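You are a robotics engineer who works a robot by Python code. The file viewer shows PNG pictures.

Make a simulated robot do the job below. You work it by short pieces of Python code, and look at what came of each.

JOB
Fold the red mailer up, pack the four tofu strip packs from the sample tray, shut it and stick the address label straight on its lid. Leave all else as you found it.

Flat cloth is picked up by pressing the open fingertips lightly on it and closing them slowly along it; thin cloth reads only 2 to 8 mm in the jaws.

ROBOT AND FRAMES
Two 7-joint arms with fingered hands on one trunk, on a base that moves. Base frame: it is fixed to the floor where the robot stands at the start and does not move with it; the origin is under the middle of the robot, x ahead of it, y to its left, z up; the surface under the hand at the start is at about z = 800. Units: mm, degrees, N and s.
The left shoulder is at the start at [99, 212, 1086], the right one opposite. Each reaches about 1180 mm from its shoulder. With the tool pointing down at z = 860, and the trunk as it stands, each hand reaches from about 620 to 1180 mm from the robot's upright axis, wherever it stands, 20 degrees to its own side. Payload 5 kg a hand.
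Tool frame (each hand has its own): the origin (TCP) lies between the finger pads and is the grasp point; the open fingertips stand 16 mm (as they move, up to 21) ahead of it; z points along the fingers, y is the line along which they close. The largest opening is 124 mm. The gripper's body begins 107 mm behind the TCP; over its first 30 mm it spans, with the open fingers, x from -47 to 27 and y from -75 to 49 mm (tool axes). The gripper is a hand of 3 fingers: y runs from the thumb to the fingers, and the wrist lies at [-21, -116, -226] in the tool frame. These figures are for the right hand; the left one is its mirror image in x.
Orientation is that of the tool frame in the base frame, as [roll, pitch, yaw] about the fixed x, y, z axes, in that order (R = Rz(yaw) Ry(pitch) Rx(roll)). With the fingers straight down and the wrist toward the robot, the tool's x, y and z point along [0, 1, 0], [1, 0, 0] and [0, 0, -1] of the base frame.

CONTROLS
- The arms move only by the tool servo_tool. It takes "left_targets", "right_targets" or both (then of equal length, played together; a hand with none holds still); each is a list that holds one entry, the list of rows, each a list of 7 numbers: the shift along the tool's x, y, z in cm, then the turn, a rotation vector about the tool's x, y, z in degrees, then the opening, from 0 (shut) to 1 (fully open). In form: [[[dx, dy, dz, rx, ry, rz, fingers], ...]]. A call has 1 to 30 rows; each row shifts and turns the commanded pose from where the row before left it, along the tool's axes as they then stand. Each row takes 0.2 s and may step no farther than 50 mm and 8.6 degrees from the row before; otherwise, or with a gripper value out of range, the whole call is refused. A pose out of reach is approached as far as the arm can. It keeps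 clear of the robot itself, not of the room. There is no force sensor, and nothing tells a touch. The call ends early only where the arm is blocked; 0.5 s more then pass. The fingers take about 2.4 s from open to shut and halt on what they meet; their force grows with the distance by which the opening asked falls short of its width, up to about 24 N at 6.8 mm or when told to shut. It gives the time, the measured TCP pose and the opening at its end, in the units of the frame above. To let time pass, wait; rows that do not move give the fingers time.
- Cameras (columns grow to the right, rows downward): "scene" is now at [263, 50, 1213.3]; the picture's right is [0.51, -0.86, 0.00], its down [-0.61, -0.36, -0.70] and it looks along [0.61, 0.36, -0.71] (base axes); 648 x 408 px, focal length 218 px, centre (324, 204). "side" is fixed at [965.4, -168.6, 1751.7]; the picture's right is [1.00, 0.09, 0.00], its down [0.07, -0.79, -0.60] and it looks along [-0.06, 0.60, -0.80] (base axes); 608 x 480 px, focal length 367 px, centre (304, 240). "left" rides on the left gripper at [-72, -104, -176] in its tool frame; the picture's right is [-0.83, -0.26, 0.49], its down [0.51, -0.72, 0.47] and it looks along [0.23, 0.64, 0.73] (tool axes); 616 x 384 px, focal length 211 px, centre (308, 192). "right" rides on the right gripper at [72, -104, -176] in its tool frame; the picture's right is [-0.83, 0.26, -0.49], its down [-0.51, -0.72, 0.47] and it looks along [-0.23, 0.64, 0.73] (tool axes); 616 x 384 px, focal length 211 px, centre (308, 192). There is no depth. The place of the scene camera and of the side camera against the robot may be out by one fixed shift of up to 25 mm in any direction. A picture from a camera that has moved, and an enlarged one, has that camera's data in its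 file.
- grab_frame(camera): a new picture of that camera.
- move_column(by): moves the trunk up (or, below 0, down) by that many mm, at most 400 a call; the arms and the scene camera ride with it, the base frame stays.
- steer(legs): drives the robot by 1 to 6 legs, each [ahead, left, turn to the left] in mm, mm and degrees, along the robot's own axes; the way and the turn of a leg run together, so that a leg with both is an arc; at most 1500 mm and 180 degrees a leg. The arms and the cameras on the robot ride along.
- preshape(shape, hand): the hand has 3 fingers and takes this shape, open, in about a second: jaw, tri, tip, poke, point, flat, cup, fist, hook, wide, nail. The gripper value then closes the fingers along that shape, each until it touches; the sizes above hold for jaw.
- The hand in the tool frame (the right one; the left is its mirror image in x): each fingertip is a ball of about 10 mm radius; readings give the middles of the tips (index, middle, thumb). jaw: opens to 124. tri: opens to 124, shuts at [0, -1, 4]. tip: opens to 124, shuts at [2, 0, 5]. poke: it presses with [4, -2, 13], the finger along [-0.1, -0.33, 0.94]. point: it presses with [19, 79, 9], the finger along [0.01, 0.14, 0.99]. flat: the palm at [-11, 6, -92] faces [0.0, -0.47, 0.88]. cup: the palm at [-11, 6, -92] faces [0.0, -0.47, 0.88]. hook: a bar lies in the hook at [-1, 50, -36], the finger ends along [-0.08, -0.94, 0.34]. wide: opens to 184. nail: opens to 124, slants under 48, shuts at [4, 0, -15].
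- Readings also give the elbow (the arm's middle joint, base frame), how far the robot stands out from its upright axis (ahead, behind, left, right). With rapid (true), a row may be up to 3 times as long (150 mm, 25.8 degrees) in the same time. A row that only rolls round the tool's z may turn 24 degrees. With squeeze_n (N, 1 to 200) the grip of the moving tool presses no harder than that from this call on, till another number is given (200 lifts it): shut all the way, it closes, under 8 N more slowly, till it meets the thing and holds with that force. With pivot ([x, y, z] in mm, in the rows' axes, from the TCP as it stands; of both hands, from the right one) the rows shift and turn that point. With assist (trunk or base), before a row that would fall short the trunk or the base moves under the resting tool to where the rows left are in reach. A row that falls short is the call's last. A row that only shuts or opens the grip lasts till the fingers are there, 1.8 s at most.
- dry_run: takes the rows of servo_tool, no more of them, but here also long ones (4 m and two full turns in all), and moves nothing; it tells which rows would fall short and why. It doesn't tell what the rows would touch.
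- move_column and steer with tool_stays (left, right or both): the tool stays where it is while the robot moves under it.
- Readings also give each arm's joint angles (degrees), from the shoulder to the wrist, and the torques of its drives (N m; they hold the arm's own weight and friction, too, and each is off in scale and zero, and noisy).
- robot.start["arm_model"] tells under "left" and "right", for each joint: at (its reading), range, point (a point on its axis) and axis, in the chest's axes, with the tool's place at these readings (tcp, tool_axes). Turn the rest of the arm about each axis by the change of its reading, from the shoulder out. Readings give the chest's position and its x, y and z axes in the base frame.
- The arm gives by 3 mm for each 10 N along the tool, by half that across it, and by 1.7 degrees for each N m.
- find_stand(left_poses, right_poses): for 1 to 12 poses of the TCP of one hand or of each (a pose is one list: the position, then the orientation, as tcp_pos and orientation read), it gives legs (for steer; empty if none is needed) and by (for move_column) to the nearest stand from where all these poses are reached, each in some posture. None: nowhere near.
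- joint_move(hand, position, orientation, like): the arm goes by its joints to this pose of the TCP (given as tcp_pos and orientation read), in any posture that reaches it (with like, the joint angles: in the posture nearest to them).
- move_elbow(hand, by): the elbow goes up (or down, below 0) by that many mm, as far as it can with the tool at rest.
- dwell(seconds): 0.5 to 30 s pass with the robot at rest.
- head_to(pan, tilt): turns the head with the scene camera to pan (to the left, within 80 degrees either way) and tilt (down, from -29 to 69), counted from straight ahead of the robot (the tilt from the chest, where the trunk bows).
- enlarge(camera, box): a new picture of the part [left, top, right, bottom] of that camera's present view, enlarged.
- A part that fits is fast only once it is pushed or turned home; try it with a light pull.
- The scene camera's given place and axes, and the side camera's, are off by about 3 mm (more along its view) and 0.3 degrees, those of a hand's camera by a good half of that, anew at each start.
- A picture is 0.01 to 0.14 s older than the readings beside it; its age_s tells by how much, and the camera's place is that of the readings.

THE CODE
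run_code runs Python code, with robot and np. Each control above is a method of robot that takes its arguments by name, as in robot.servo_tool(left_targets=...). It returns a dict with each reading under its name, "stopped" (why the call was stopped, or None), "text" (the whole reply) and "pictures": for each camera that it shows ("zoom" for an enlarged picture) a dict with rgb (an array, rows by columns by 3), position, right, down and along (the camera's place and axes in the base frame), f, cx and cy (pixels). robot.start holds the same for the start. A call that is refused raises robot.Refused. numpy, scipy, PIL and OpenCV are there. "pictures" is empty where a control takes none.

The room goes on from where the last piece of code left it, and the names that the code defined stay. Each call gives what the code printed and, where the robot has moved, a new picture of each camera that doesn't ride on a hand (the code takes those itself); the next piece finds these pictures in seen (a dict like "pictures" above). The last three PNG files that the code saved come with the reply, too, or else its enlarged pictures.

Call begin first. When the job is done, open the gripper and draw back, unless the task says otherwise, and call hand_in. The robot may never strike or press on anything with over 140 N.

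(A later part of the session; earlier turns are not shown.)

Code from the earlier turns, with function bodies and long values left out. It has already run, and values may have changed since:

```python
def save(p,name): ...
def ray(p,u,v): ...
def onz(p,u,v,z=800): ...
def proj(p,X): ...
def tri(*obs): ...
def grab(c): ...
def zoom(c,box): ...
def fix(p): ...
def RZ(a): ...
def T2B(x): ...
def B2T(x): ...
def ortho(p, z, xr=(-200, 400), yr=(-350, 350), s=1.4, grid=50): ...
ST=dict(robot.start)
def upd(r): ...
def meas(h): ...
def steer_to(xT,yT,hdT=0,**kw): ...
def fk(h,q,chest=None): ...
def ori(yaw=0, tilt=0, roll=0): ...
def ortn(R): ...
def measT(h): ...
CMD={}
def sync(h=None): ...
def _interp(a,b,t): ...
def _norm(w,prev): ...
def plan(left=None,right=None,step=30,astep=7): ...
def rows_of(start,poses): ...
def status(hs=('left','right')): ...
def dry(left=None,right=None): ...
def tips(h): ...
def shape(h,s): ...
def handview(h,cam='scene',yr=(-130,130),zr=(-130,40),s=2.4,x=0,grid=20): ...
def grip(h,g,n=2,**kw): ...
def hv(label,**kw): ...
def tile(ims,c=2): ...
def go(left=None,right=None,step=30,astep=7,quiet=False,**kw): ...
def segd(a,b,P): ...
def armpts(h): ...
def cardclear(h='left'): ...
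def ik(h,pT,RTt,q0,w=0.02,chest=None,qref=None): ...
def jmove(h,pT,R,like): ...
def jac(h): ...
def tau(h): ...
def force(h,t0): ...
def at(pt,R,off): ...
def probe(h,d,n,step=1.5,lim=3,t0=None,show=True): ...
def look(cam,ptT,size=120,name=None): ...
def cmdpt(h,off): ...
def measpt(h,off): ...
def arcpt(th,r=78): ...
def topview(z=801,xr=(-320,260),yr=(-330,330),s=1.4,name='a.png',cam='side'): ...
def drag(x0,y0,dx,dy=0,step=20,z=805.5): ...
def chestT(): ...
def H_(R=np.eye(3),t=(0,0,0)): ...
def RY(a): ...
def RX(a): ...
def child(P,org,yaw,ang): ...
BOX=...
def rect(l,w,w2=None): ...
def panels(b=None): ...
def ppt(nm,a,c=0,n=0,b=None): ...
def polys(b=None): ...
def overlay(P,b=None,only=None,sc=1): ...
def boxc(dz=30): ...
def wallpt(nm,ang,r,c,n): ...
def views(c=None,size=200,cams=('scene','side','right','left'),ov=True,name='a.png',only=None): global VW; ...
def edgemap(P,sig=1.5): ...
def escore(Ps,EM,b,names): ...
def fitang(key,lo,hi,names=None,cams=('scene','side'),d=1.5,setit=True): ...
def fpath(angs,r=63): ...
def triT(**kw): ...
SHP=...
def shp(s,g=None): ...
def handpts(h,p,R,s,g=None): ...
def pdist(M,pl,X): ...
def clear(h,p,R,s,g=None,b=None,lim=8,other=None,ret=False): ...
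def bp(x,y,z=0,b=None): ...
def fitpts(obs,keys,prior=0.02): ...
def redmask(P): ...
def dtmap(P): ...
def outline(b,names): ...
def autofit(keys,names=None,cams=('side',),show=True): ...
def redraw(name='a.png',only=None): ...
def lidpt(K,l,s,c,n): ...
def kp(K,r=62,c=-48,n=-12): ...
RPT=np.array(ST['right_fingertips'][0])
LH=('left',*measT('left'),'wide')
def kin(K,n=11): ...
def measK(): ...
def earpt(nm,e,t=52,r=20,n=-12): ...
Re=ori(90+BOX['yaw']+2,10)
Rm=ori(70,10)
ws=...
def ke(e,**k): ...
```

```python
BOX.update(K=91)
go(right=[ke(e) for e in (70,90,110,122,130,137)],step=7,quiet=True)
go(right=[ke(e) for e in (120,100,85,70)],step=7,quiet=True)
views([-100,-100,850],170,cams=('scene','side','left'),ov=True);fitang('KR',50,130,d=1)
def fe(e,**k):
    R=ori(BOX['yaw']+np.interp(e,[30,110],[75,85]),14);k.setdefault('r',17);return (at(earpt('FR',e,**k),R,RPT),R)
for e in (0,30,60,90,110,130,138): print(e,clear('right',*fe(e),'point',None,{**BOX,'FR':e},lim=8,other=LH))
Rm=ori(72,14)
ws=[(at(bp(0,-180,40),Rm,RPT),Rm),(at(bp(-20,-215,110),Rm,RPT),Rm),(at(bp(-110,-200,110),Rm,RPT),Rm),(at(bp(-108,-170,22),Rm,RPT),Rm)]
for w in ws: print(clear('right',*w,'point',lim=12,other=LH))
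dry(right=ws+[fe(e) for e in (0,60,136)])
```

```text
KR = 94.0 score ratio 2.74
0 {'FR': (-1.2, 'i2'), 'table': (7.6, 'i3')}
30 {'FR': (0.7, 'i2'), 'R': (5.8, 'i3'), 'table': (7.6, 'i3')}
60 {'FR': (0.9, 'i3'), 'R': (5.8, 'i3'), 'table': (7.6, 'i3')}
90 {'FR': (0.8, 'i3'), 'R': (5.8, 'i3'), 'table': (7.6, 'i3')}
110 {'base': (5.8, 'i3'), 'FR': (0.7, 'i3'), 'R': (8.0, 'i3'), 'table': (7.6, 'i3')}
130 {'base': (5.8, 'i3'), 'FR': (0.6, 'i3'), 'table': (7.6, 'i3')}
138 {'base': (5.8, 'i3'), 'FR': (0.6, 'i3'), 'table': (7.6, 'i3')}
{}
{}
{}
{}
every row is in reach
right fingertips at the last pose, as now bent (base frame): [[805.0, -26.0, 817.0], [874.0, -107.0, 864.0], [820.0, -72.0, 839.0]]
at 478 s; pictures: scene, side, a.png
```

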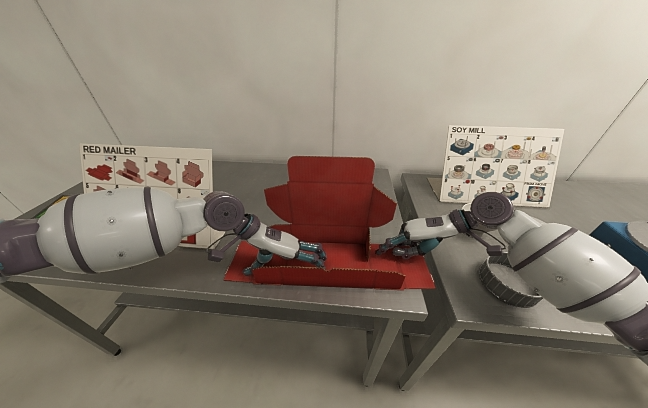

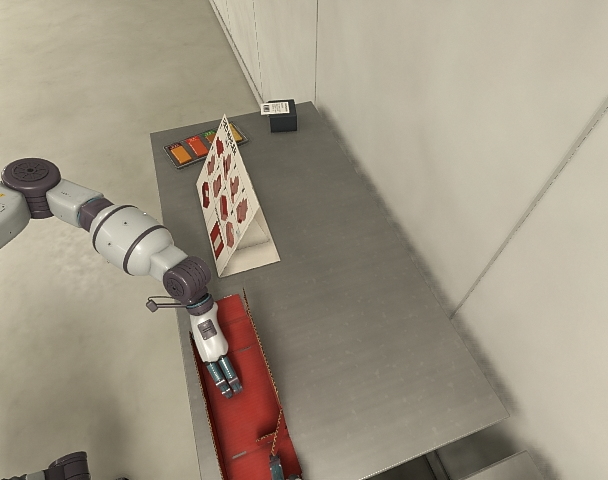

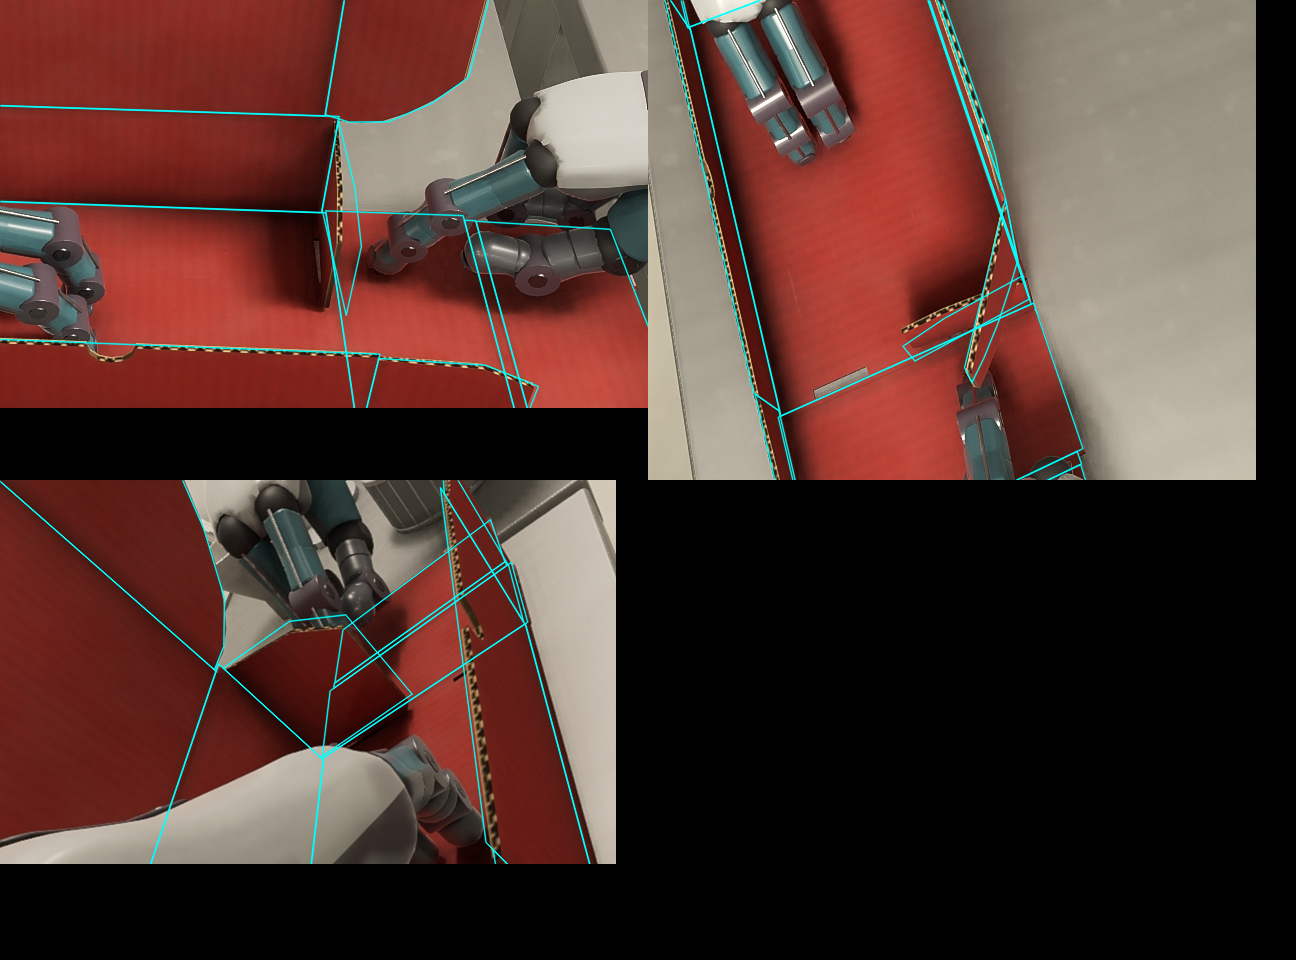

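```python
BOX.update(KR=95)
go(right=ws,step=20,quiet=True)
go(right=[fe(e) for e in (-5,10,25,40,55,70,85,100,112,122,128)],step=7)
BOX.update(FR=125)
views([-150,-100,850],170,cams=('scene','side'),ov=True);fitang('FR',90,150);redraw('c.png')
go(right=[fe(e) for e in (115,100,85,70)],step=7,quiet=True)
views([-150,-100,850],170,cams=('scene','side','left'),ov=True);fitang('FR',50,130,d=1);redraw()
```

```text
right tcp [-155.3 -159.4  798. ] err [-1.1  0.7 -1.2] rot err [-0.2 -0.3 -0.2] w 119.0 q [ 60  50 -33 108  96 -67 -51]
FR = 124.5 score ratio 1.81
FR = 80.0 score ratio 1.96
at 491 s; pictures: scene, side, c.png, a.png
```

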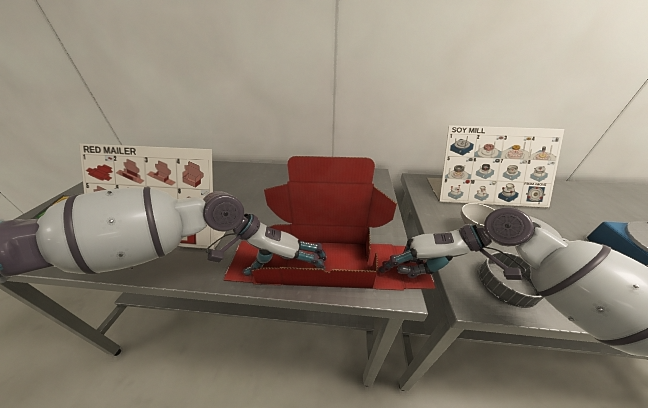

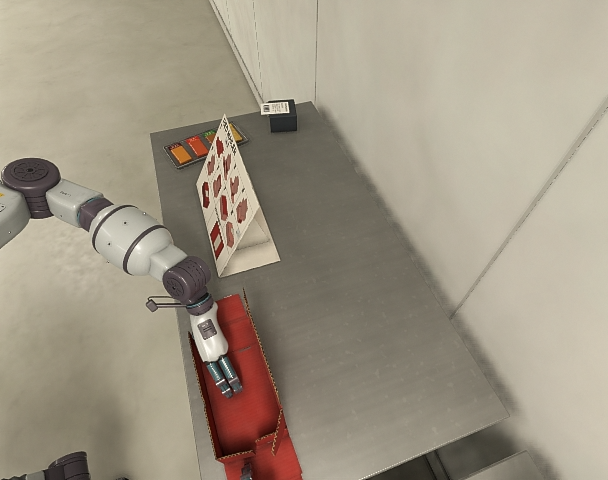

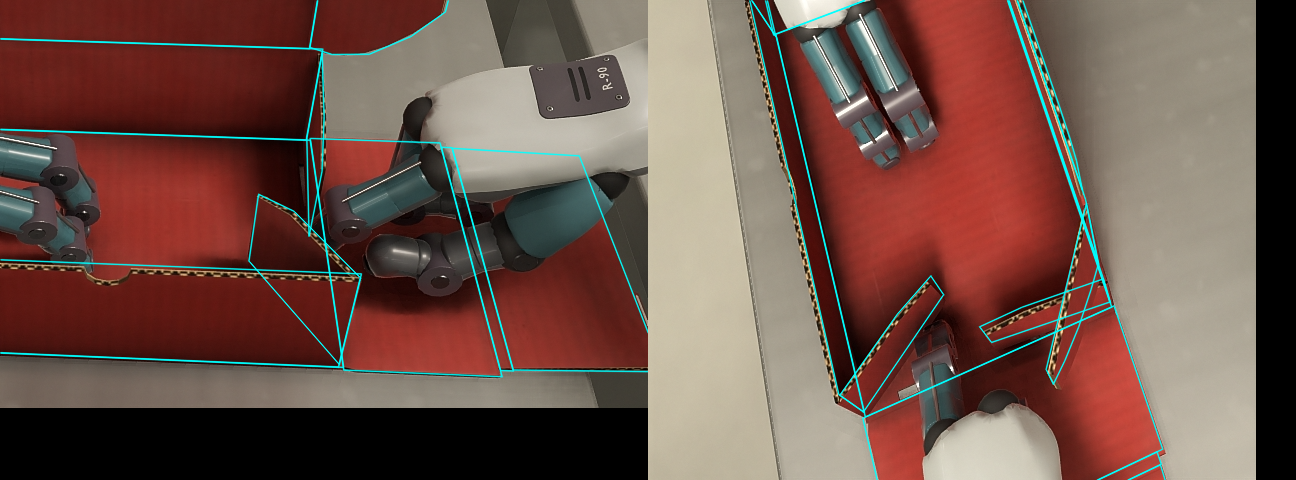

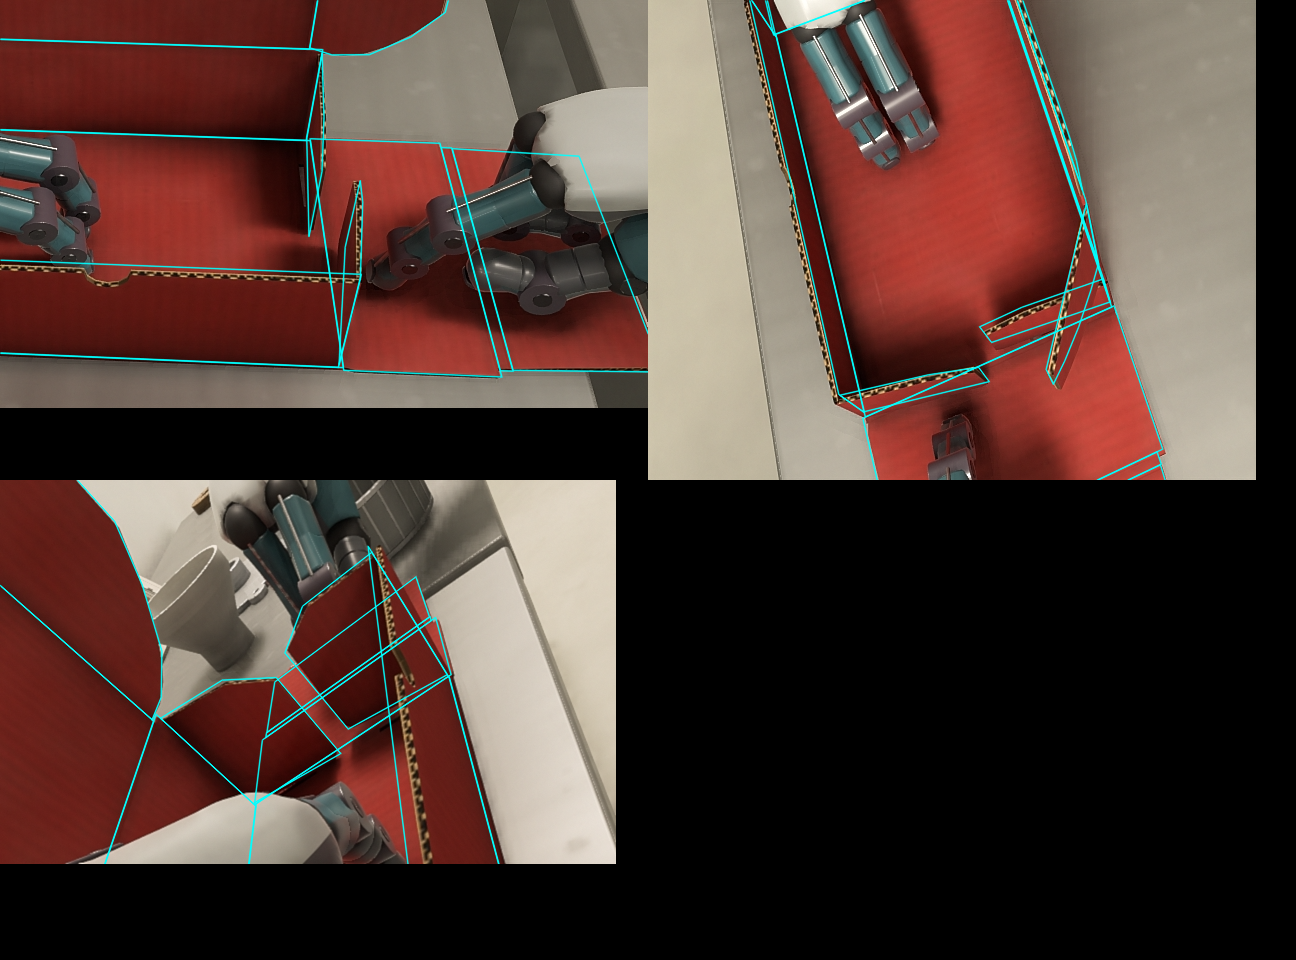

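```python
go(right=[fe(e) for e in (90,110,122,132,139)],step=7,quiet=True)
go(right=[fe(e) for e in (120,100,85,70)],step=7,quiet=True)
views([-150,-100,850],170,cams=('scene','side','left'),ov=True);fitang('FR',50,130,d=1);autofit(['F','FR','KR'],['F','FL','FR','KR'],cams=('side','scene'));redraw()
```

```text
FR = 91.0 score ratio 2.16
{'F': 87.7, 'FR': 89.9, 'KR': 93.4} inliers 0.46
at 497 s; pictures: scene, side, a.png
```

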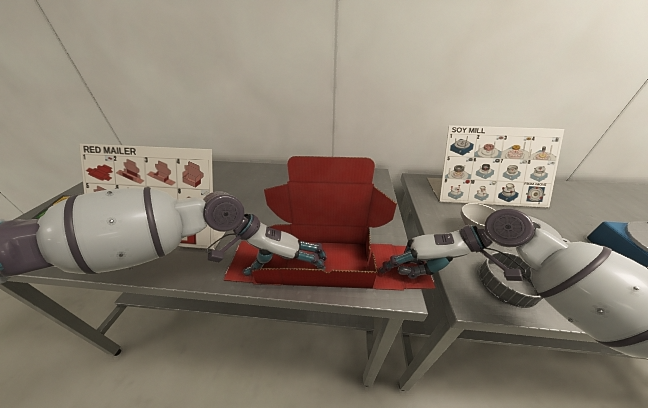

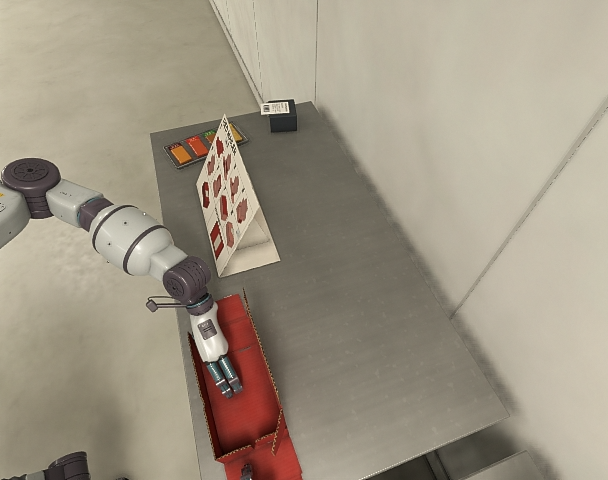

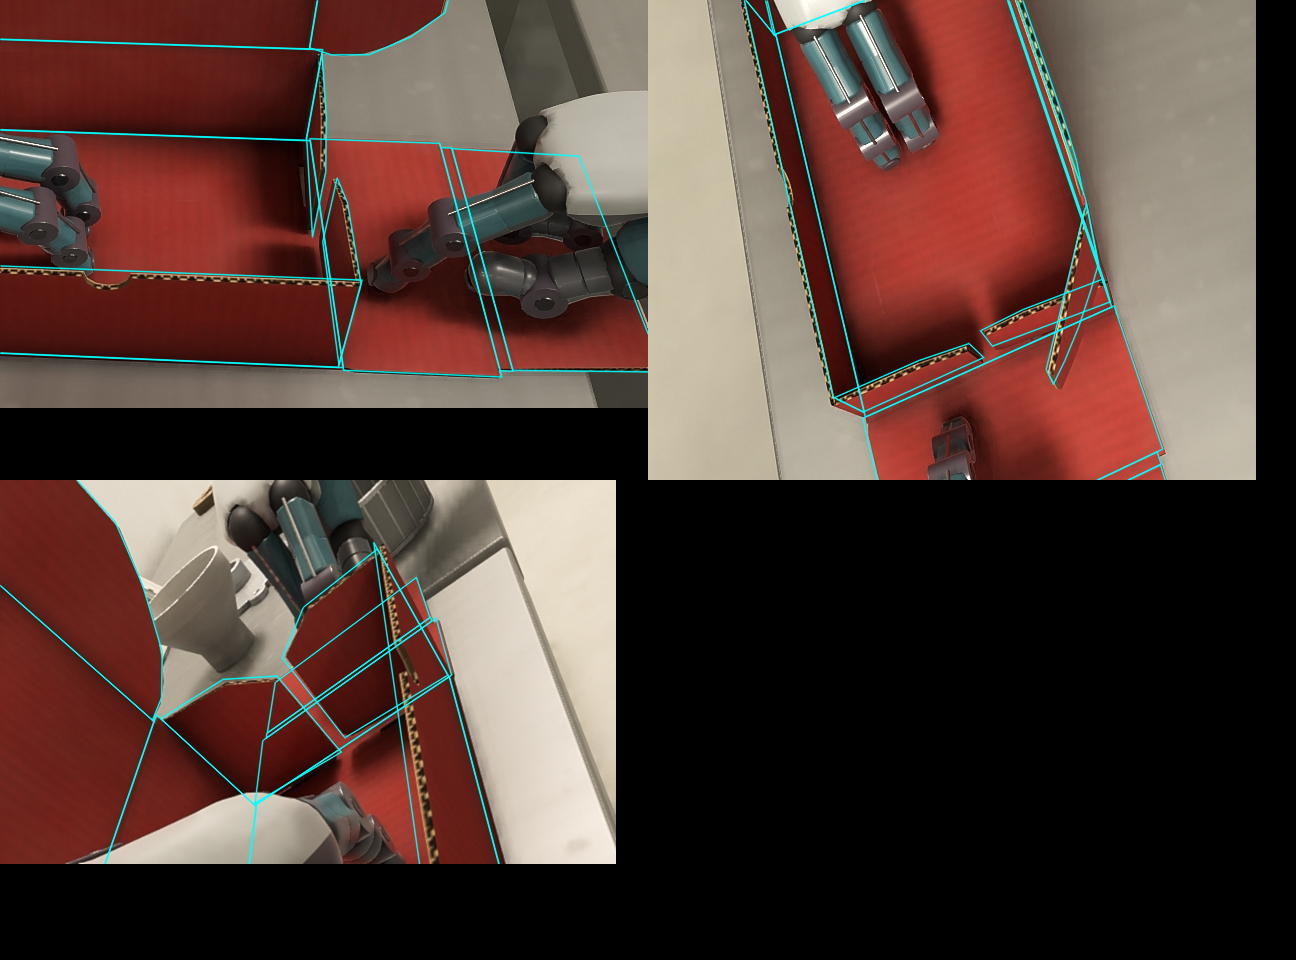

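```python
p=CMD['right'][0].copy()
go(right=[(p+[0,-40,30],),([-180,-330,960],ori(75,3))],quiet=True)
p=CMD['left'][0].copy()
go(left=[(p+[0,0,40],),(p+[-20,20,190],)],step=20,quiet=True)
steer_to(-885,10,0);sync()
shape('left','jaw');shape('right','jaw')
views([-130,10,860],300,cams=('scene','side'),ov=True);autofit(['x','y','yaw','F','K'],cams=('side','scene'));redraw()
Rp=ori(BOX['yaw']);pw=ppt('F',50,-35,-0.8);print(pw)
b2={**BOX,'x':-160,'y':10,'yaw':12,'F':90};pw2=ppt('F',50,-35,-0.8,b2);print(pw2)
print(clear('left',pw+[0,0,100],Rp,'jaw',0.4),clear('left',pw,Rp,'jaw',0.4))
dry(left=[(pw+[0,0,100],Rp),(pw,Rp),(pw2,ori(12))])
```

```text
stand [-885.3    8.6    0. ] 0.3999999999999986 None
{'x': -130.4, 'y': 10.9, 'yaw': -2.3, 'F': 87.3, 'K': 91.5} inliers 0.6
[-208.1   49.   850.9]
[-242.4   28.3  851. ]
{} {}
every row is in reach
left fingertips at the last pose, as now bent (base frame): [[747.0, 68.0, 849.0], [731.0, 85.0, 846.0], [634.0, -23.0, 849.0]]
at 509 s; pictures: scene, side, a.png
```

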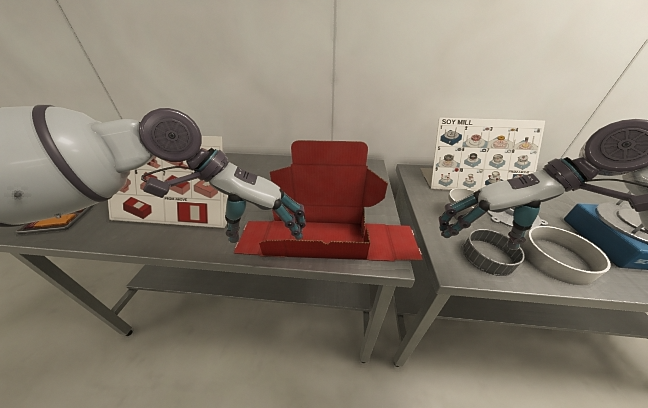

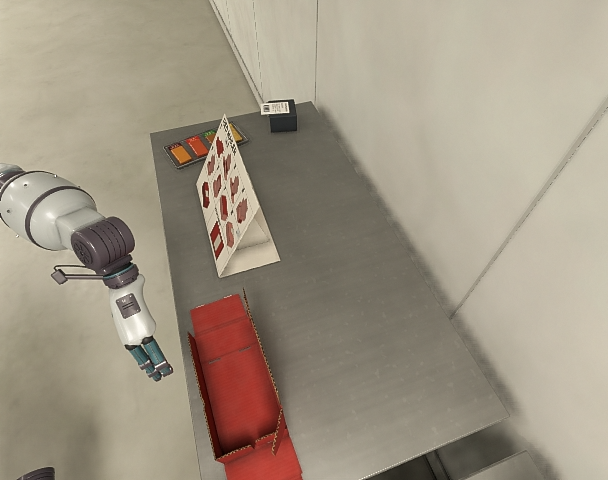

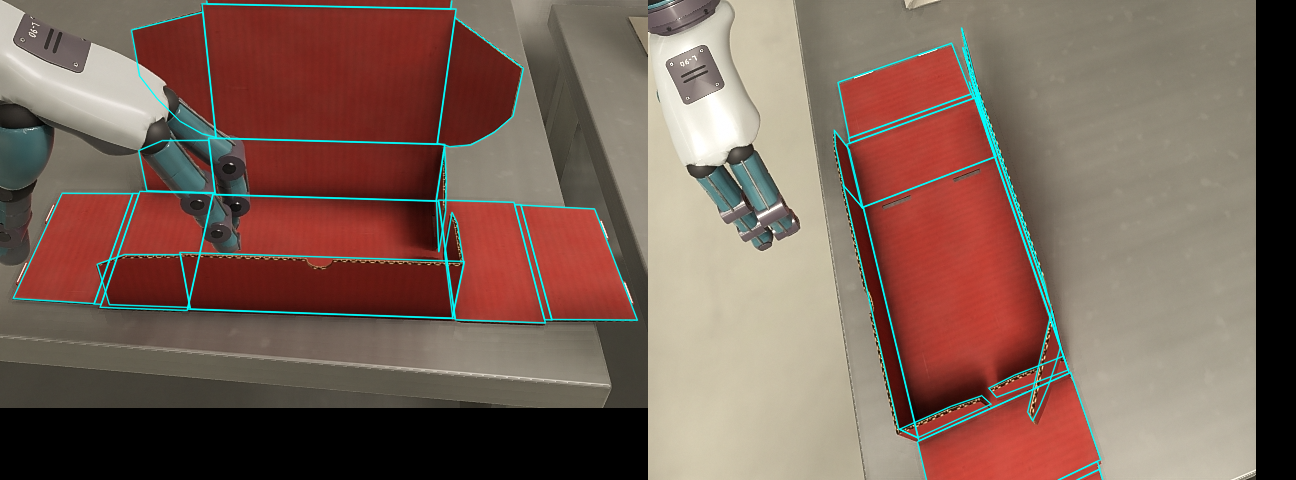

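```python
pw=ppt('F',32,-35,-0.8);pw2=ppt('F',32,-35,-0.8,b2)
go(left=[([-230,100,975],ori(-40),0.4),(pw+[0,0,120],Rp,0.4)],quiet=True)
go(left=[(pw,Rp)],step=15)
grip('left',0.0,3)
go(left=[(pw2,ori(12))],step=5,astep=1.8)
grip('left',0.4,2)
go(left=[(pw2+[0,0,125],)],step=20,quiet=True)
go(left=[([-290,200,975],ori(-50))],quiet=True)
BOX.update(x=-160,y=10,yaw=12,F=88)
views([-150,10,860],320,cams=('scene','side'),ov=True);autofit(['x','y','yaw'],cams=('side','scene'));autofit(['F','K','FR','KR'],cams=('side','scene'));redraw()
```

```text
left tcp [-208.3   48.3  834.8] err [-1.1 -0.7  1.9] rot err [ 0.1  0.1 -0.2] w 50.5 q [114  40 -99 121  41 -77  87]
left tcp [-244.5   28.   833.3] err [-2.1 -0.2  0.3] rot err [-0.2 -0.1  0. ] w 0.0 q [112  34 -98 124  40 -92 104]
{'x': -161.5, 'y': 11.0, 'yaw': 12.3} inliers 0.62
{'F': 89.4, 'K': 91.9, 'FR': 90.2, 'KR': 93.1} inliers 0.66
at 530 s; pictures: scene, side, a.png
```

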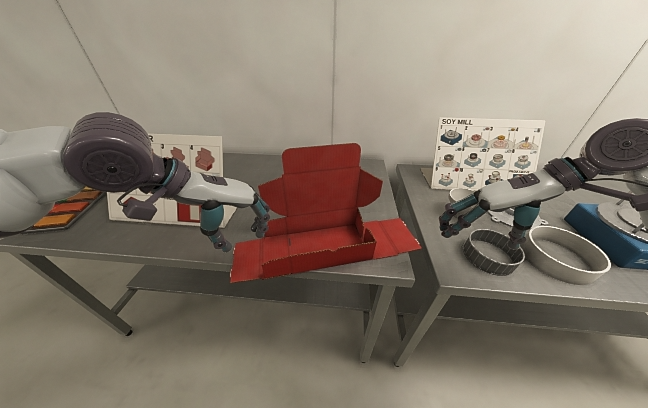

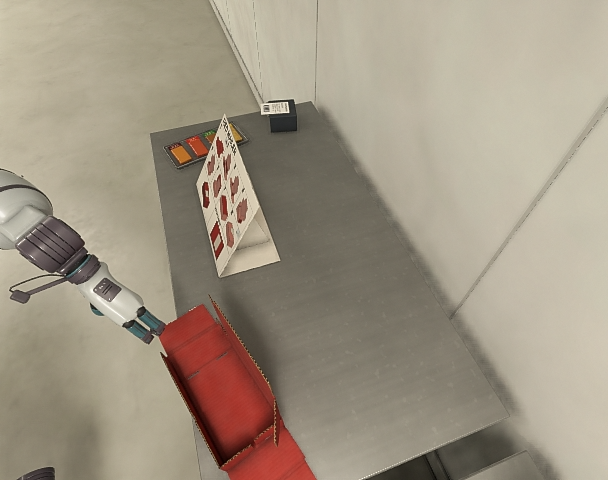

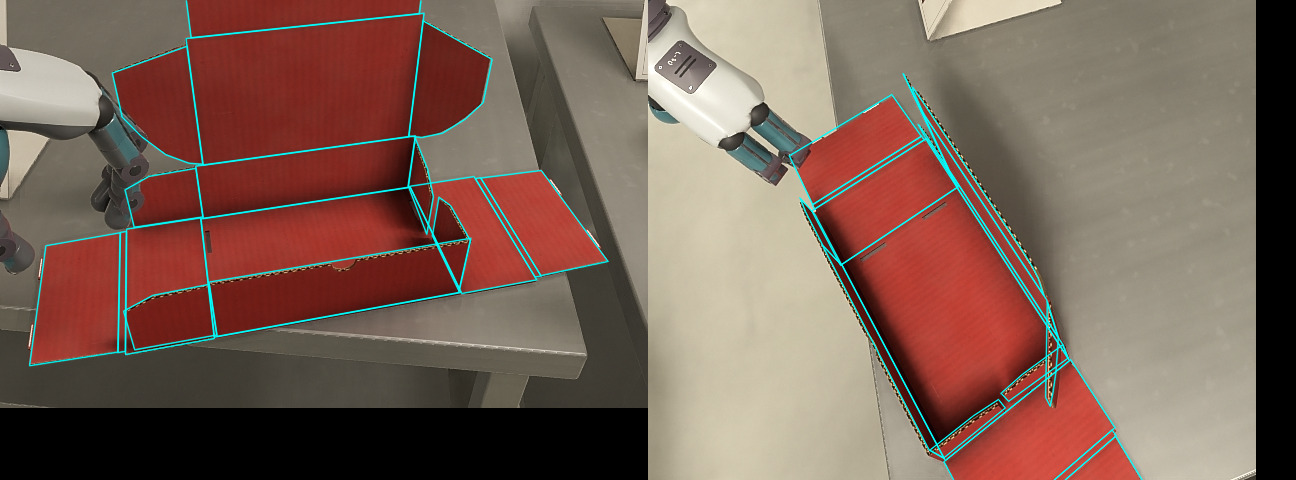

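```python
Rh=ori(BOX['yaw']+80)
ph=bp(-22,-90,17)
print(clear('right',ph,Rh,'jaw',1.0,lim=20),clear('right',ph+[0,0,110],Rh,'jaw',1.0,lim=20))
RH=('right',ph,Rh,'jaw',1.0)
shape('left','point');grip('left',1.0,2);LPT=np.array(ST['left_fingertips'][0]);print(LPT)
def kle(e,**k):
    R=ori(BOX['yaw']-np.interp(e,[30,110],[91,70]),14);k.setdefault('r',17);return (at(earpt('KL',e,**k),R,LPT),R)
def fle(e,**k):
    R=ori(BOX['yaw']-np.interp(e,[30,110],[75,85]),14);k.setdefault('r',17);return (at(earpt('FL',e,**k),R,LPT),R)
for e in (-15,0,60,90,135): print(e,clear('left',*kle(e),'point',None,{**BOX,'KL':e,'K':90},lim=8,other=RH))
for e in (-15,0,60,90,138): print(e,clear('left',*fle(e),'point',None,{**BOX,'FL':e,'KL':92},lim=8,other=RH))
Rk=kle(0)[1];Rm=ori(BOX['yaw']-75,10)
wsK=[(at(bp(0,225,130),Rm,LPT),Rm),(at(bp(108,222,60),Rk,LPT),Rk),(at(bp(106,170,22),Rk,LPT),Rk)]
for w in wsK: print(clear('left',*w,'point',lim=12,other=RH))
dry(left=wsK+[kle(e) for e in (0,60,135)]+[fle(0),fle(135)],right=[(ph+[-30,-100,160],Rh),(ph+[0,0,110],Rh)]+[(ph,Rh)]*6)
```

```text
{'base': (0.7, 'i3'), 'FR': (10.0, 't1'), 'R': (2.7, 't3'), 'DR': (9.4, 'ring'), 'table': (2.5, 'i3')} {}
[-18.8  78.    0.4]
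-15 {'KL': (-1.3, 'i1'), 'table': (7.9, 'i3')}
0 {'KL': (0.5, 'i3'), 'table': (7.9, 'i3')}
60 {'KL': (0.7, 'i3'), 'L': (6.1, 'i3'), 'table': (7.9, 'i3')}
90 {'KL': (0.7, 'i3'), 'L': (6.1, 'i3'), 'table': (7.9, 'i3')}
135 {'base': (6.1, 'i3'), 'KL': (0.9, 'i3'), 'table': (7.9, 'i3')}
-15 {'FL': (-6.2, 'i1')}
0 {'FL': (-1.5, 'i2')}
60 {'FL': (0.8, 'i3'), 'L': (6.1, 'i3'), 'table': (7.9, 'i3')}
90 {'FL': (0.8, 'i3'), 'L': (6.1, 'i3'), 'table': (7.9, 'i3')}
138 {'base': (6.1, 'i3'), 'FL': (0.7, 'i3'), 'table': (7.9, 'i3')}
{}
{}
{}
every row is in reach
left fingertips at the last pose, as now bent (base frame): [[683.0, 96.0, 819.0], [631.0, 190.0, 866.0], [646.0, 126.0, 841.0]]
right fingertips at the last pose, as now bent (base frame): [[765.0, 23.0, 816.0], [783.0, 36.0, 816.0], [846.0, -93.0, 819.0]]
at 535 s; pictures: scene, side
```

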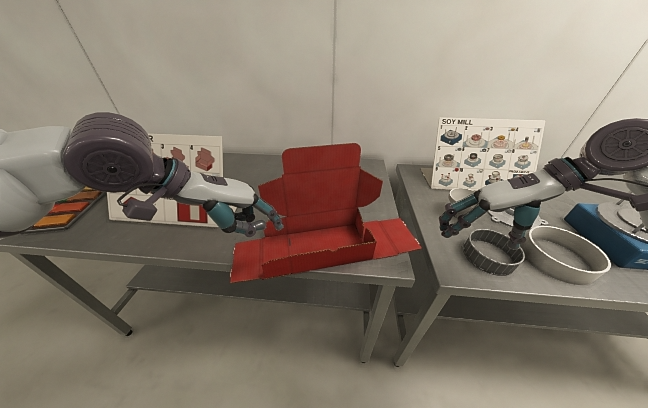

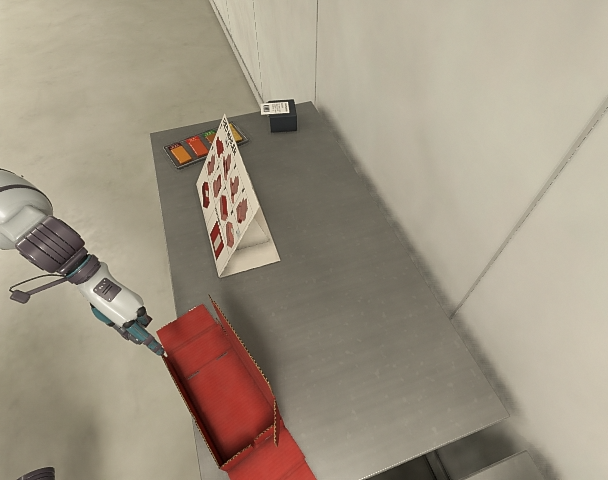

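```python
def chk(h,ws,s,b=None,lim=8,other=None,skip=('base','table')):
    out=plan(**{h:ws},step=12,astep=5)[h];best={}
    for i,(p,R,g) in enumerate(out):
        for k,v in clear(h,p,R,s,g,b,lim,other).items():
            if k in skip and v[0]>-1: continue
            if k not in best or v[0]<best[k][0]: best[k]=(*v,round((i+1)/len(out),2))
    print('chk',h,best);return best
Rh=ori(BOX['yaw']+80);ph=bp(-26,-96,17);RH=('right',ph,Rh,'jaw',1.0)
wr=[(ph+[-40,-100,150],Rh),(ph+[-8,0,110],Rh),(ph+[0,0,8],Rh)]
chk('right',wr,'jaw',lim=15)
go(right=wr,step=20)
tr0=tau('right');probe('right',[0,0,-1],16,4,33,tr0,show=False);print(force('right',tr0),CMD['right'][0],measT('right')[0],ST['right_fingertips'])
chk('left',wsK,'point',lim=15,other=RH)
go(left=wsK[:1],step=20);cardclear()
go(left=wsK[1:2],step=15);cardclear()
views([-150,60,860],280,cams=('scene','side'),ov=True)
```

```text
chk right {'R': (10.7, 't3', 1.0)}
right tcp [-169.4  -89.8  829.2] err [-3.  -1.4  3.2] rot err [-0.2  0.1 -0.1] w 117.8 q [ 79  36 -44  96  85 -84 -48]
[  1.4   8.8 -37.1] [-166.5  -88.3  794. ] [-169.3  -90.1  815.9] [[7.9, 68.9, 4.6], [-15.6, 71.6, 4.5], [0.2, -72.1, 1.0]]
chk left {}
left tcp [-230.1  308.1  920.4] err [-2.1  0.3  2.6] rot err [ 0.2 -0.4  0.3] w 0.0 q [111  77 -87 112 114 -45 -40]
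card clearance: upper 636 fore 258 hand 146 cam 349 elbow [-661.8  677.4 1162.1] wrist [-281.9  453.  1121.6]
left tcp [-102.4  328.7  843.1] err [-2.7 -0.2  0.6] rot err [-0.2 -0.   0. ] w 0.0 q [103  58 -82  78 133 -61 -77]
card clearance: upper 494 fore 69 hand 0 cam 176 elbow [-535.7  608.6 1104.8] wrist [-113.   498.6 1030.4]
at 555 s; pictures: scene, side, a.png
```

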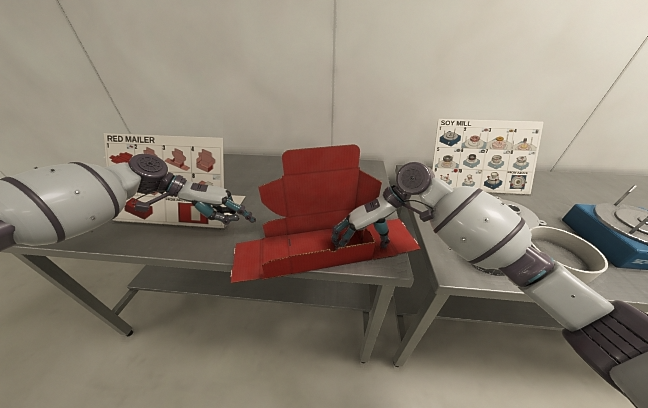

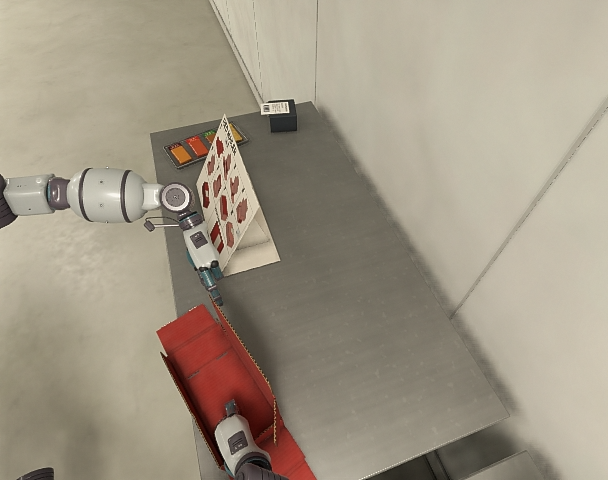

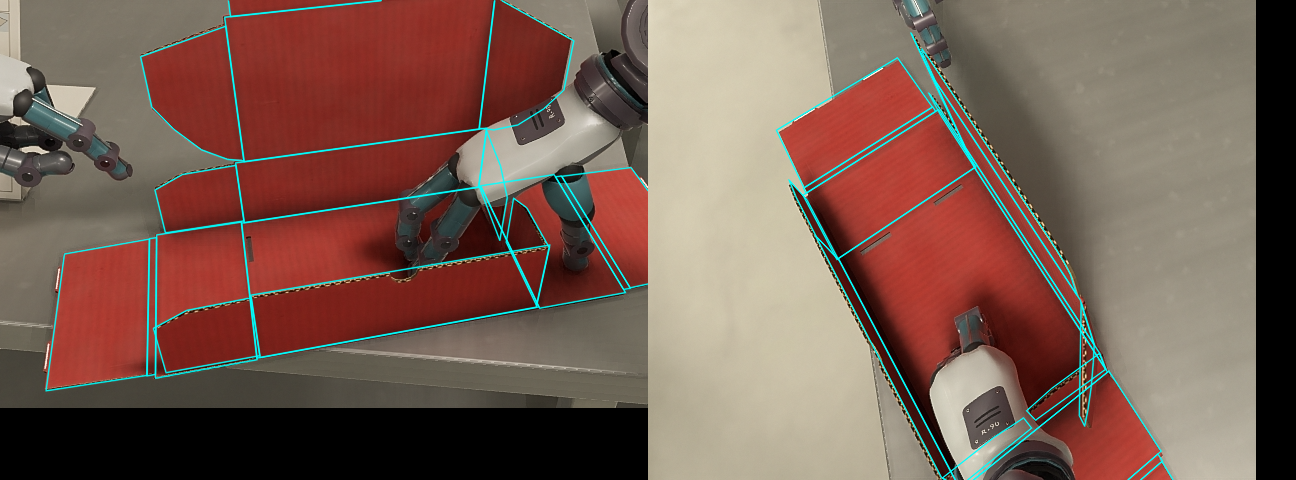

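```python
ws=wsK[2:]+[kle(e) for e in (-5,10,25)]
chk('left',ws,'point',lim=15,other=RH)
go(left=wsK[2:],step=12,quiet=True)
go(left=[kle(e) for e in (-5,10,25,40,55,70,85,100,112,122,132)],step=7)
BOX.update(KL=128)
views([-170,110,850],170,cams=('scene','side'),ov=True);fitang('KL',90,150);redraw('c.png')
go(left=[kle(e) for e in (115,100,85,68)],step=7,quiet=True)
views([-170,110,850],170,cams=('scene','side','right'),ov=True);fitang('KL',50,130,d=1,cams=('scene','side','right'));redraw()
```

```text
chk left {'KL': (-12.1, 'i2', 0.92), 'L': (6.1, 'i3', 0.83)}
left tcp [-179.1  181.1  800.7] err [-2.2  0.7  1.2] rot err [-0.1 -0.6  0.2] w 118.8 q [ 110   62 -101  108   96  -22  -22]
KL = 138.0 score ratio 2.49
KL = 97.0 score ratio 2.92
at 571 s; pictures: scene, side, c.png, a.png
```

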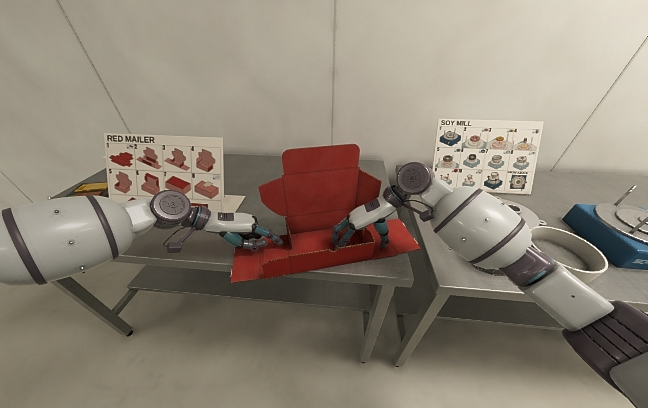

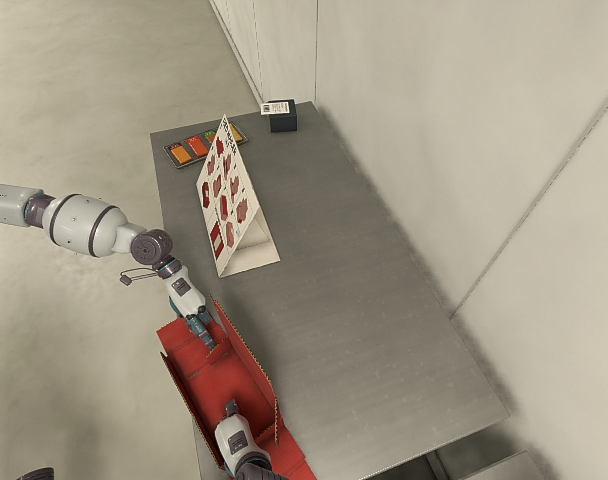

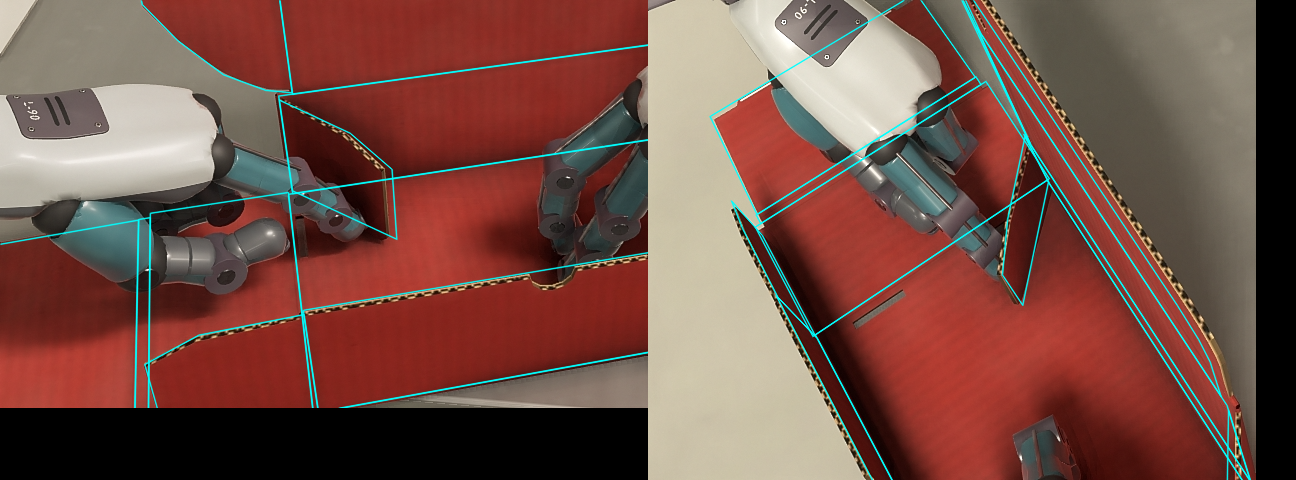

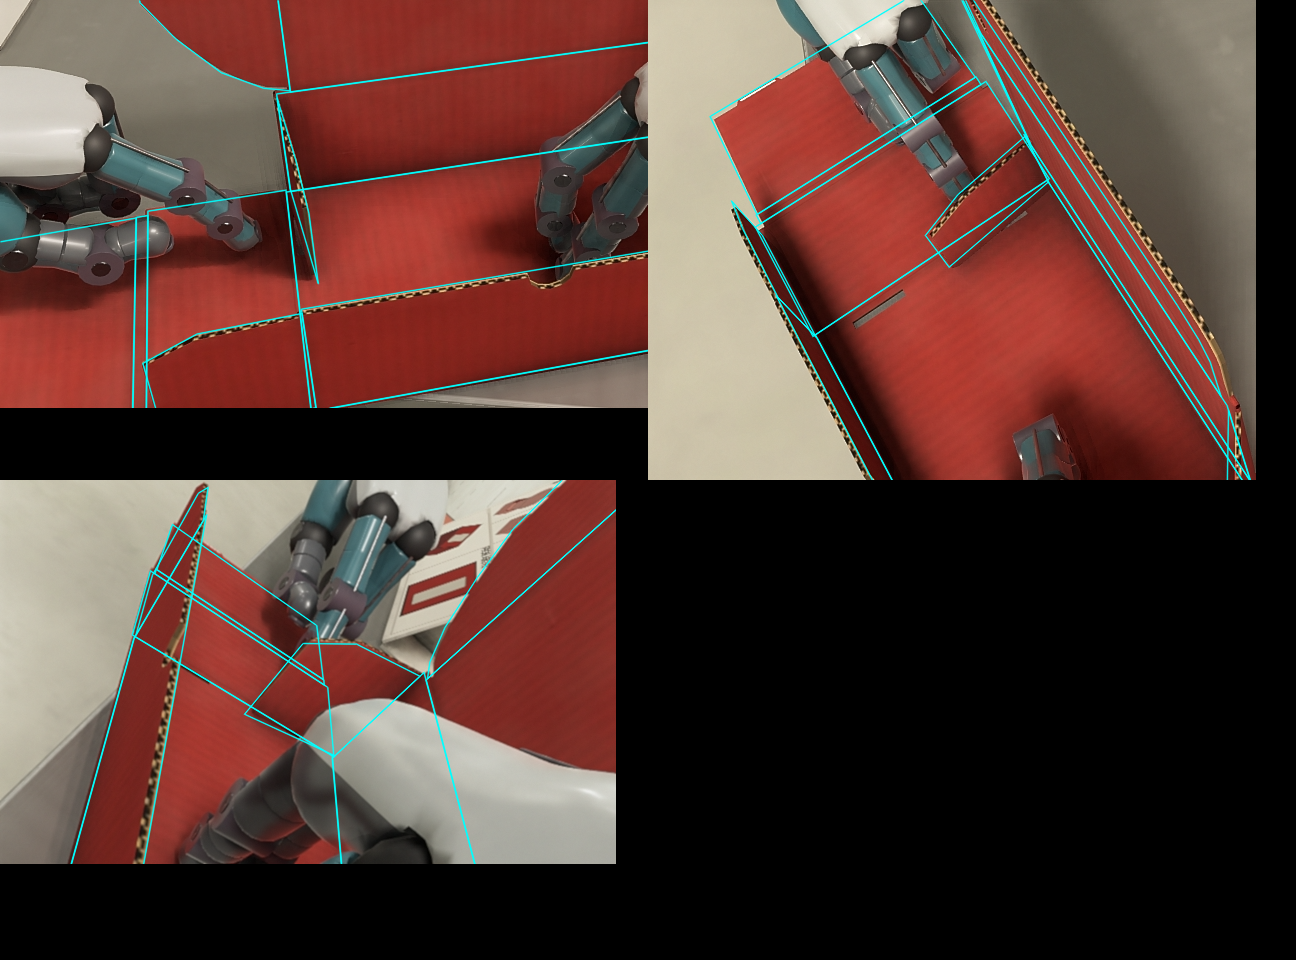

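```python
BOX.update(K=90,KL=96)
Rm=ori(BOX['yaw']-72,14)
ws=[(at(bp(0,180,40),Rm,LPT),Rm),(at(bp(-20,215,110),Rm,LPT),Rm),(at(bp(-112,200,110),Rm,LPT),Rm),(at(bp(-108,170,22),Rm,LPT),Rm)]
chk('left',ws,'point',lim=15,other=RH)
go(left=ws,step=20,quiet=True)
go(left=[fle(e) for e in (-5,10,25,40,55,70,85,100,112,122,133)],step=7)
BOX.update(FL=128)
views([-200,110,850],170,cams=('scene','side'),ov=True);fitang('FL',90,150);redraw('c.png')
go(left=[fle(e) for e in (115,100,85,68)],step=7,quiet=True)
views([-200,110,850],170,cams=('scene','side','right'),ov=True);fitang('FL',50,130,d=1,cams=('scene','side','right'));redraw()
```

```text
chk left {'L': (10.7, 'i3', 0.04)}
left tcp [-215.9  170.   801.2] err [-1.5 -0.9  1.7] rot err [-0.  -0.5 -0.1] w 118.8 q [105  62 -95 107 115 -32 -50]
FL = 138.0 score ratio 1.98
FL = 98.0 score ratio 1.75
at 590 s; pictures: scene, side, c.png, a.png
```

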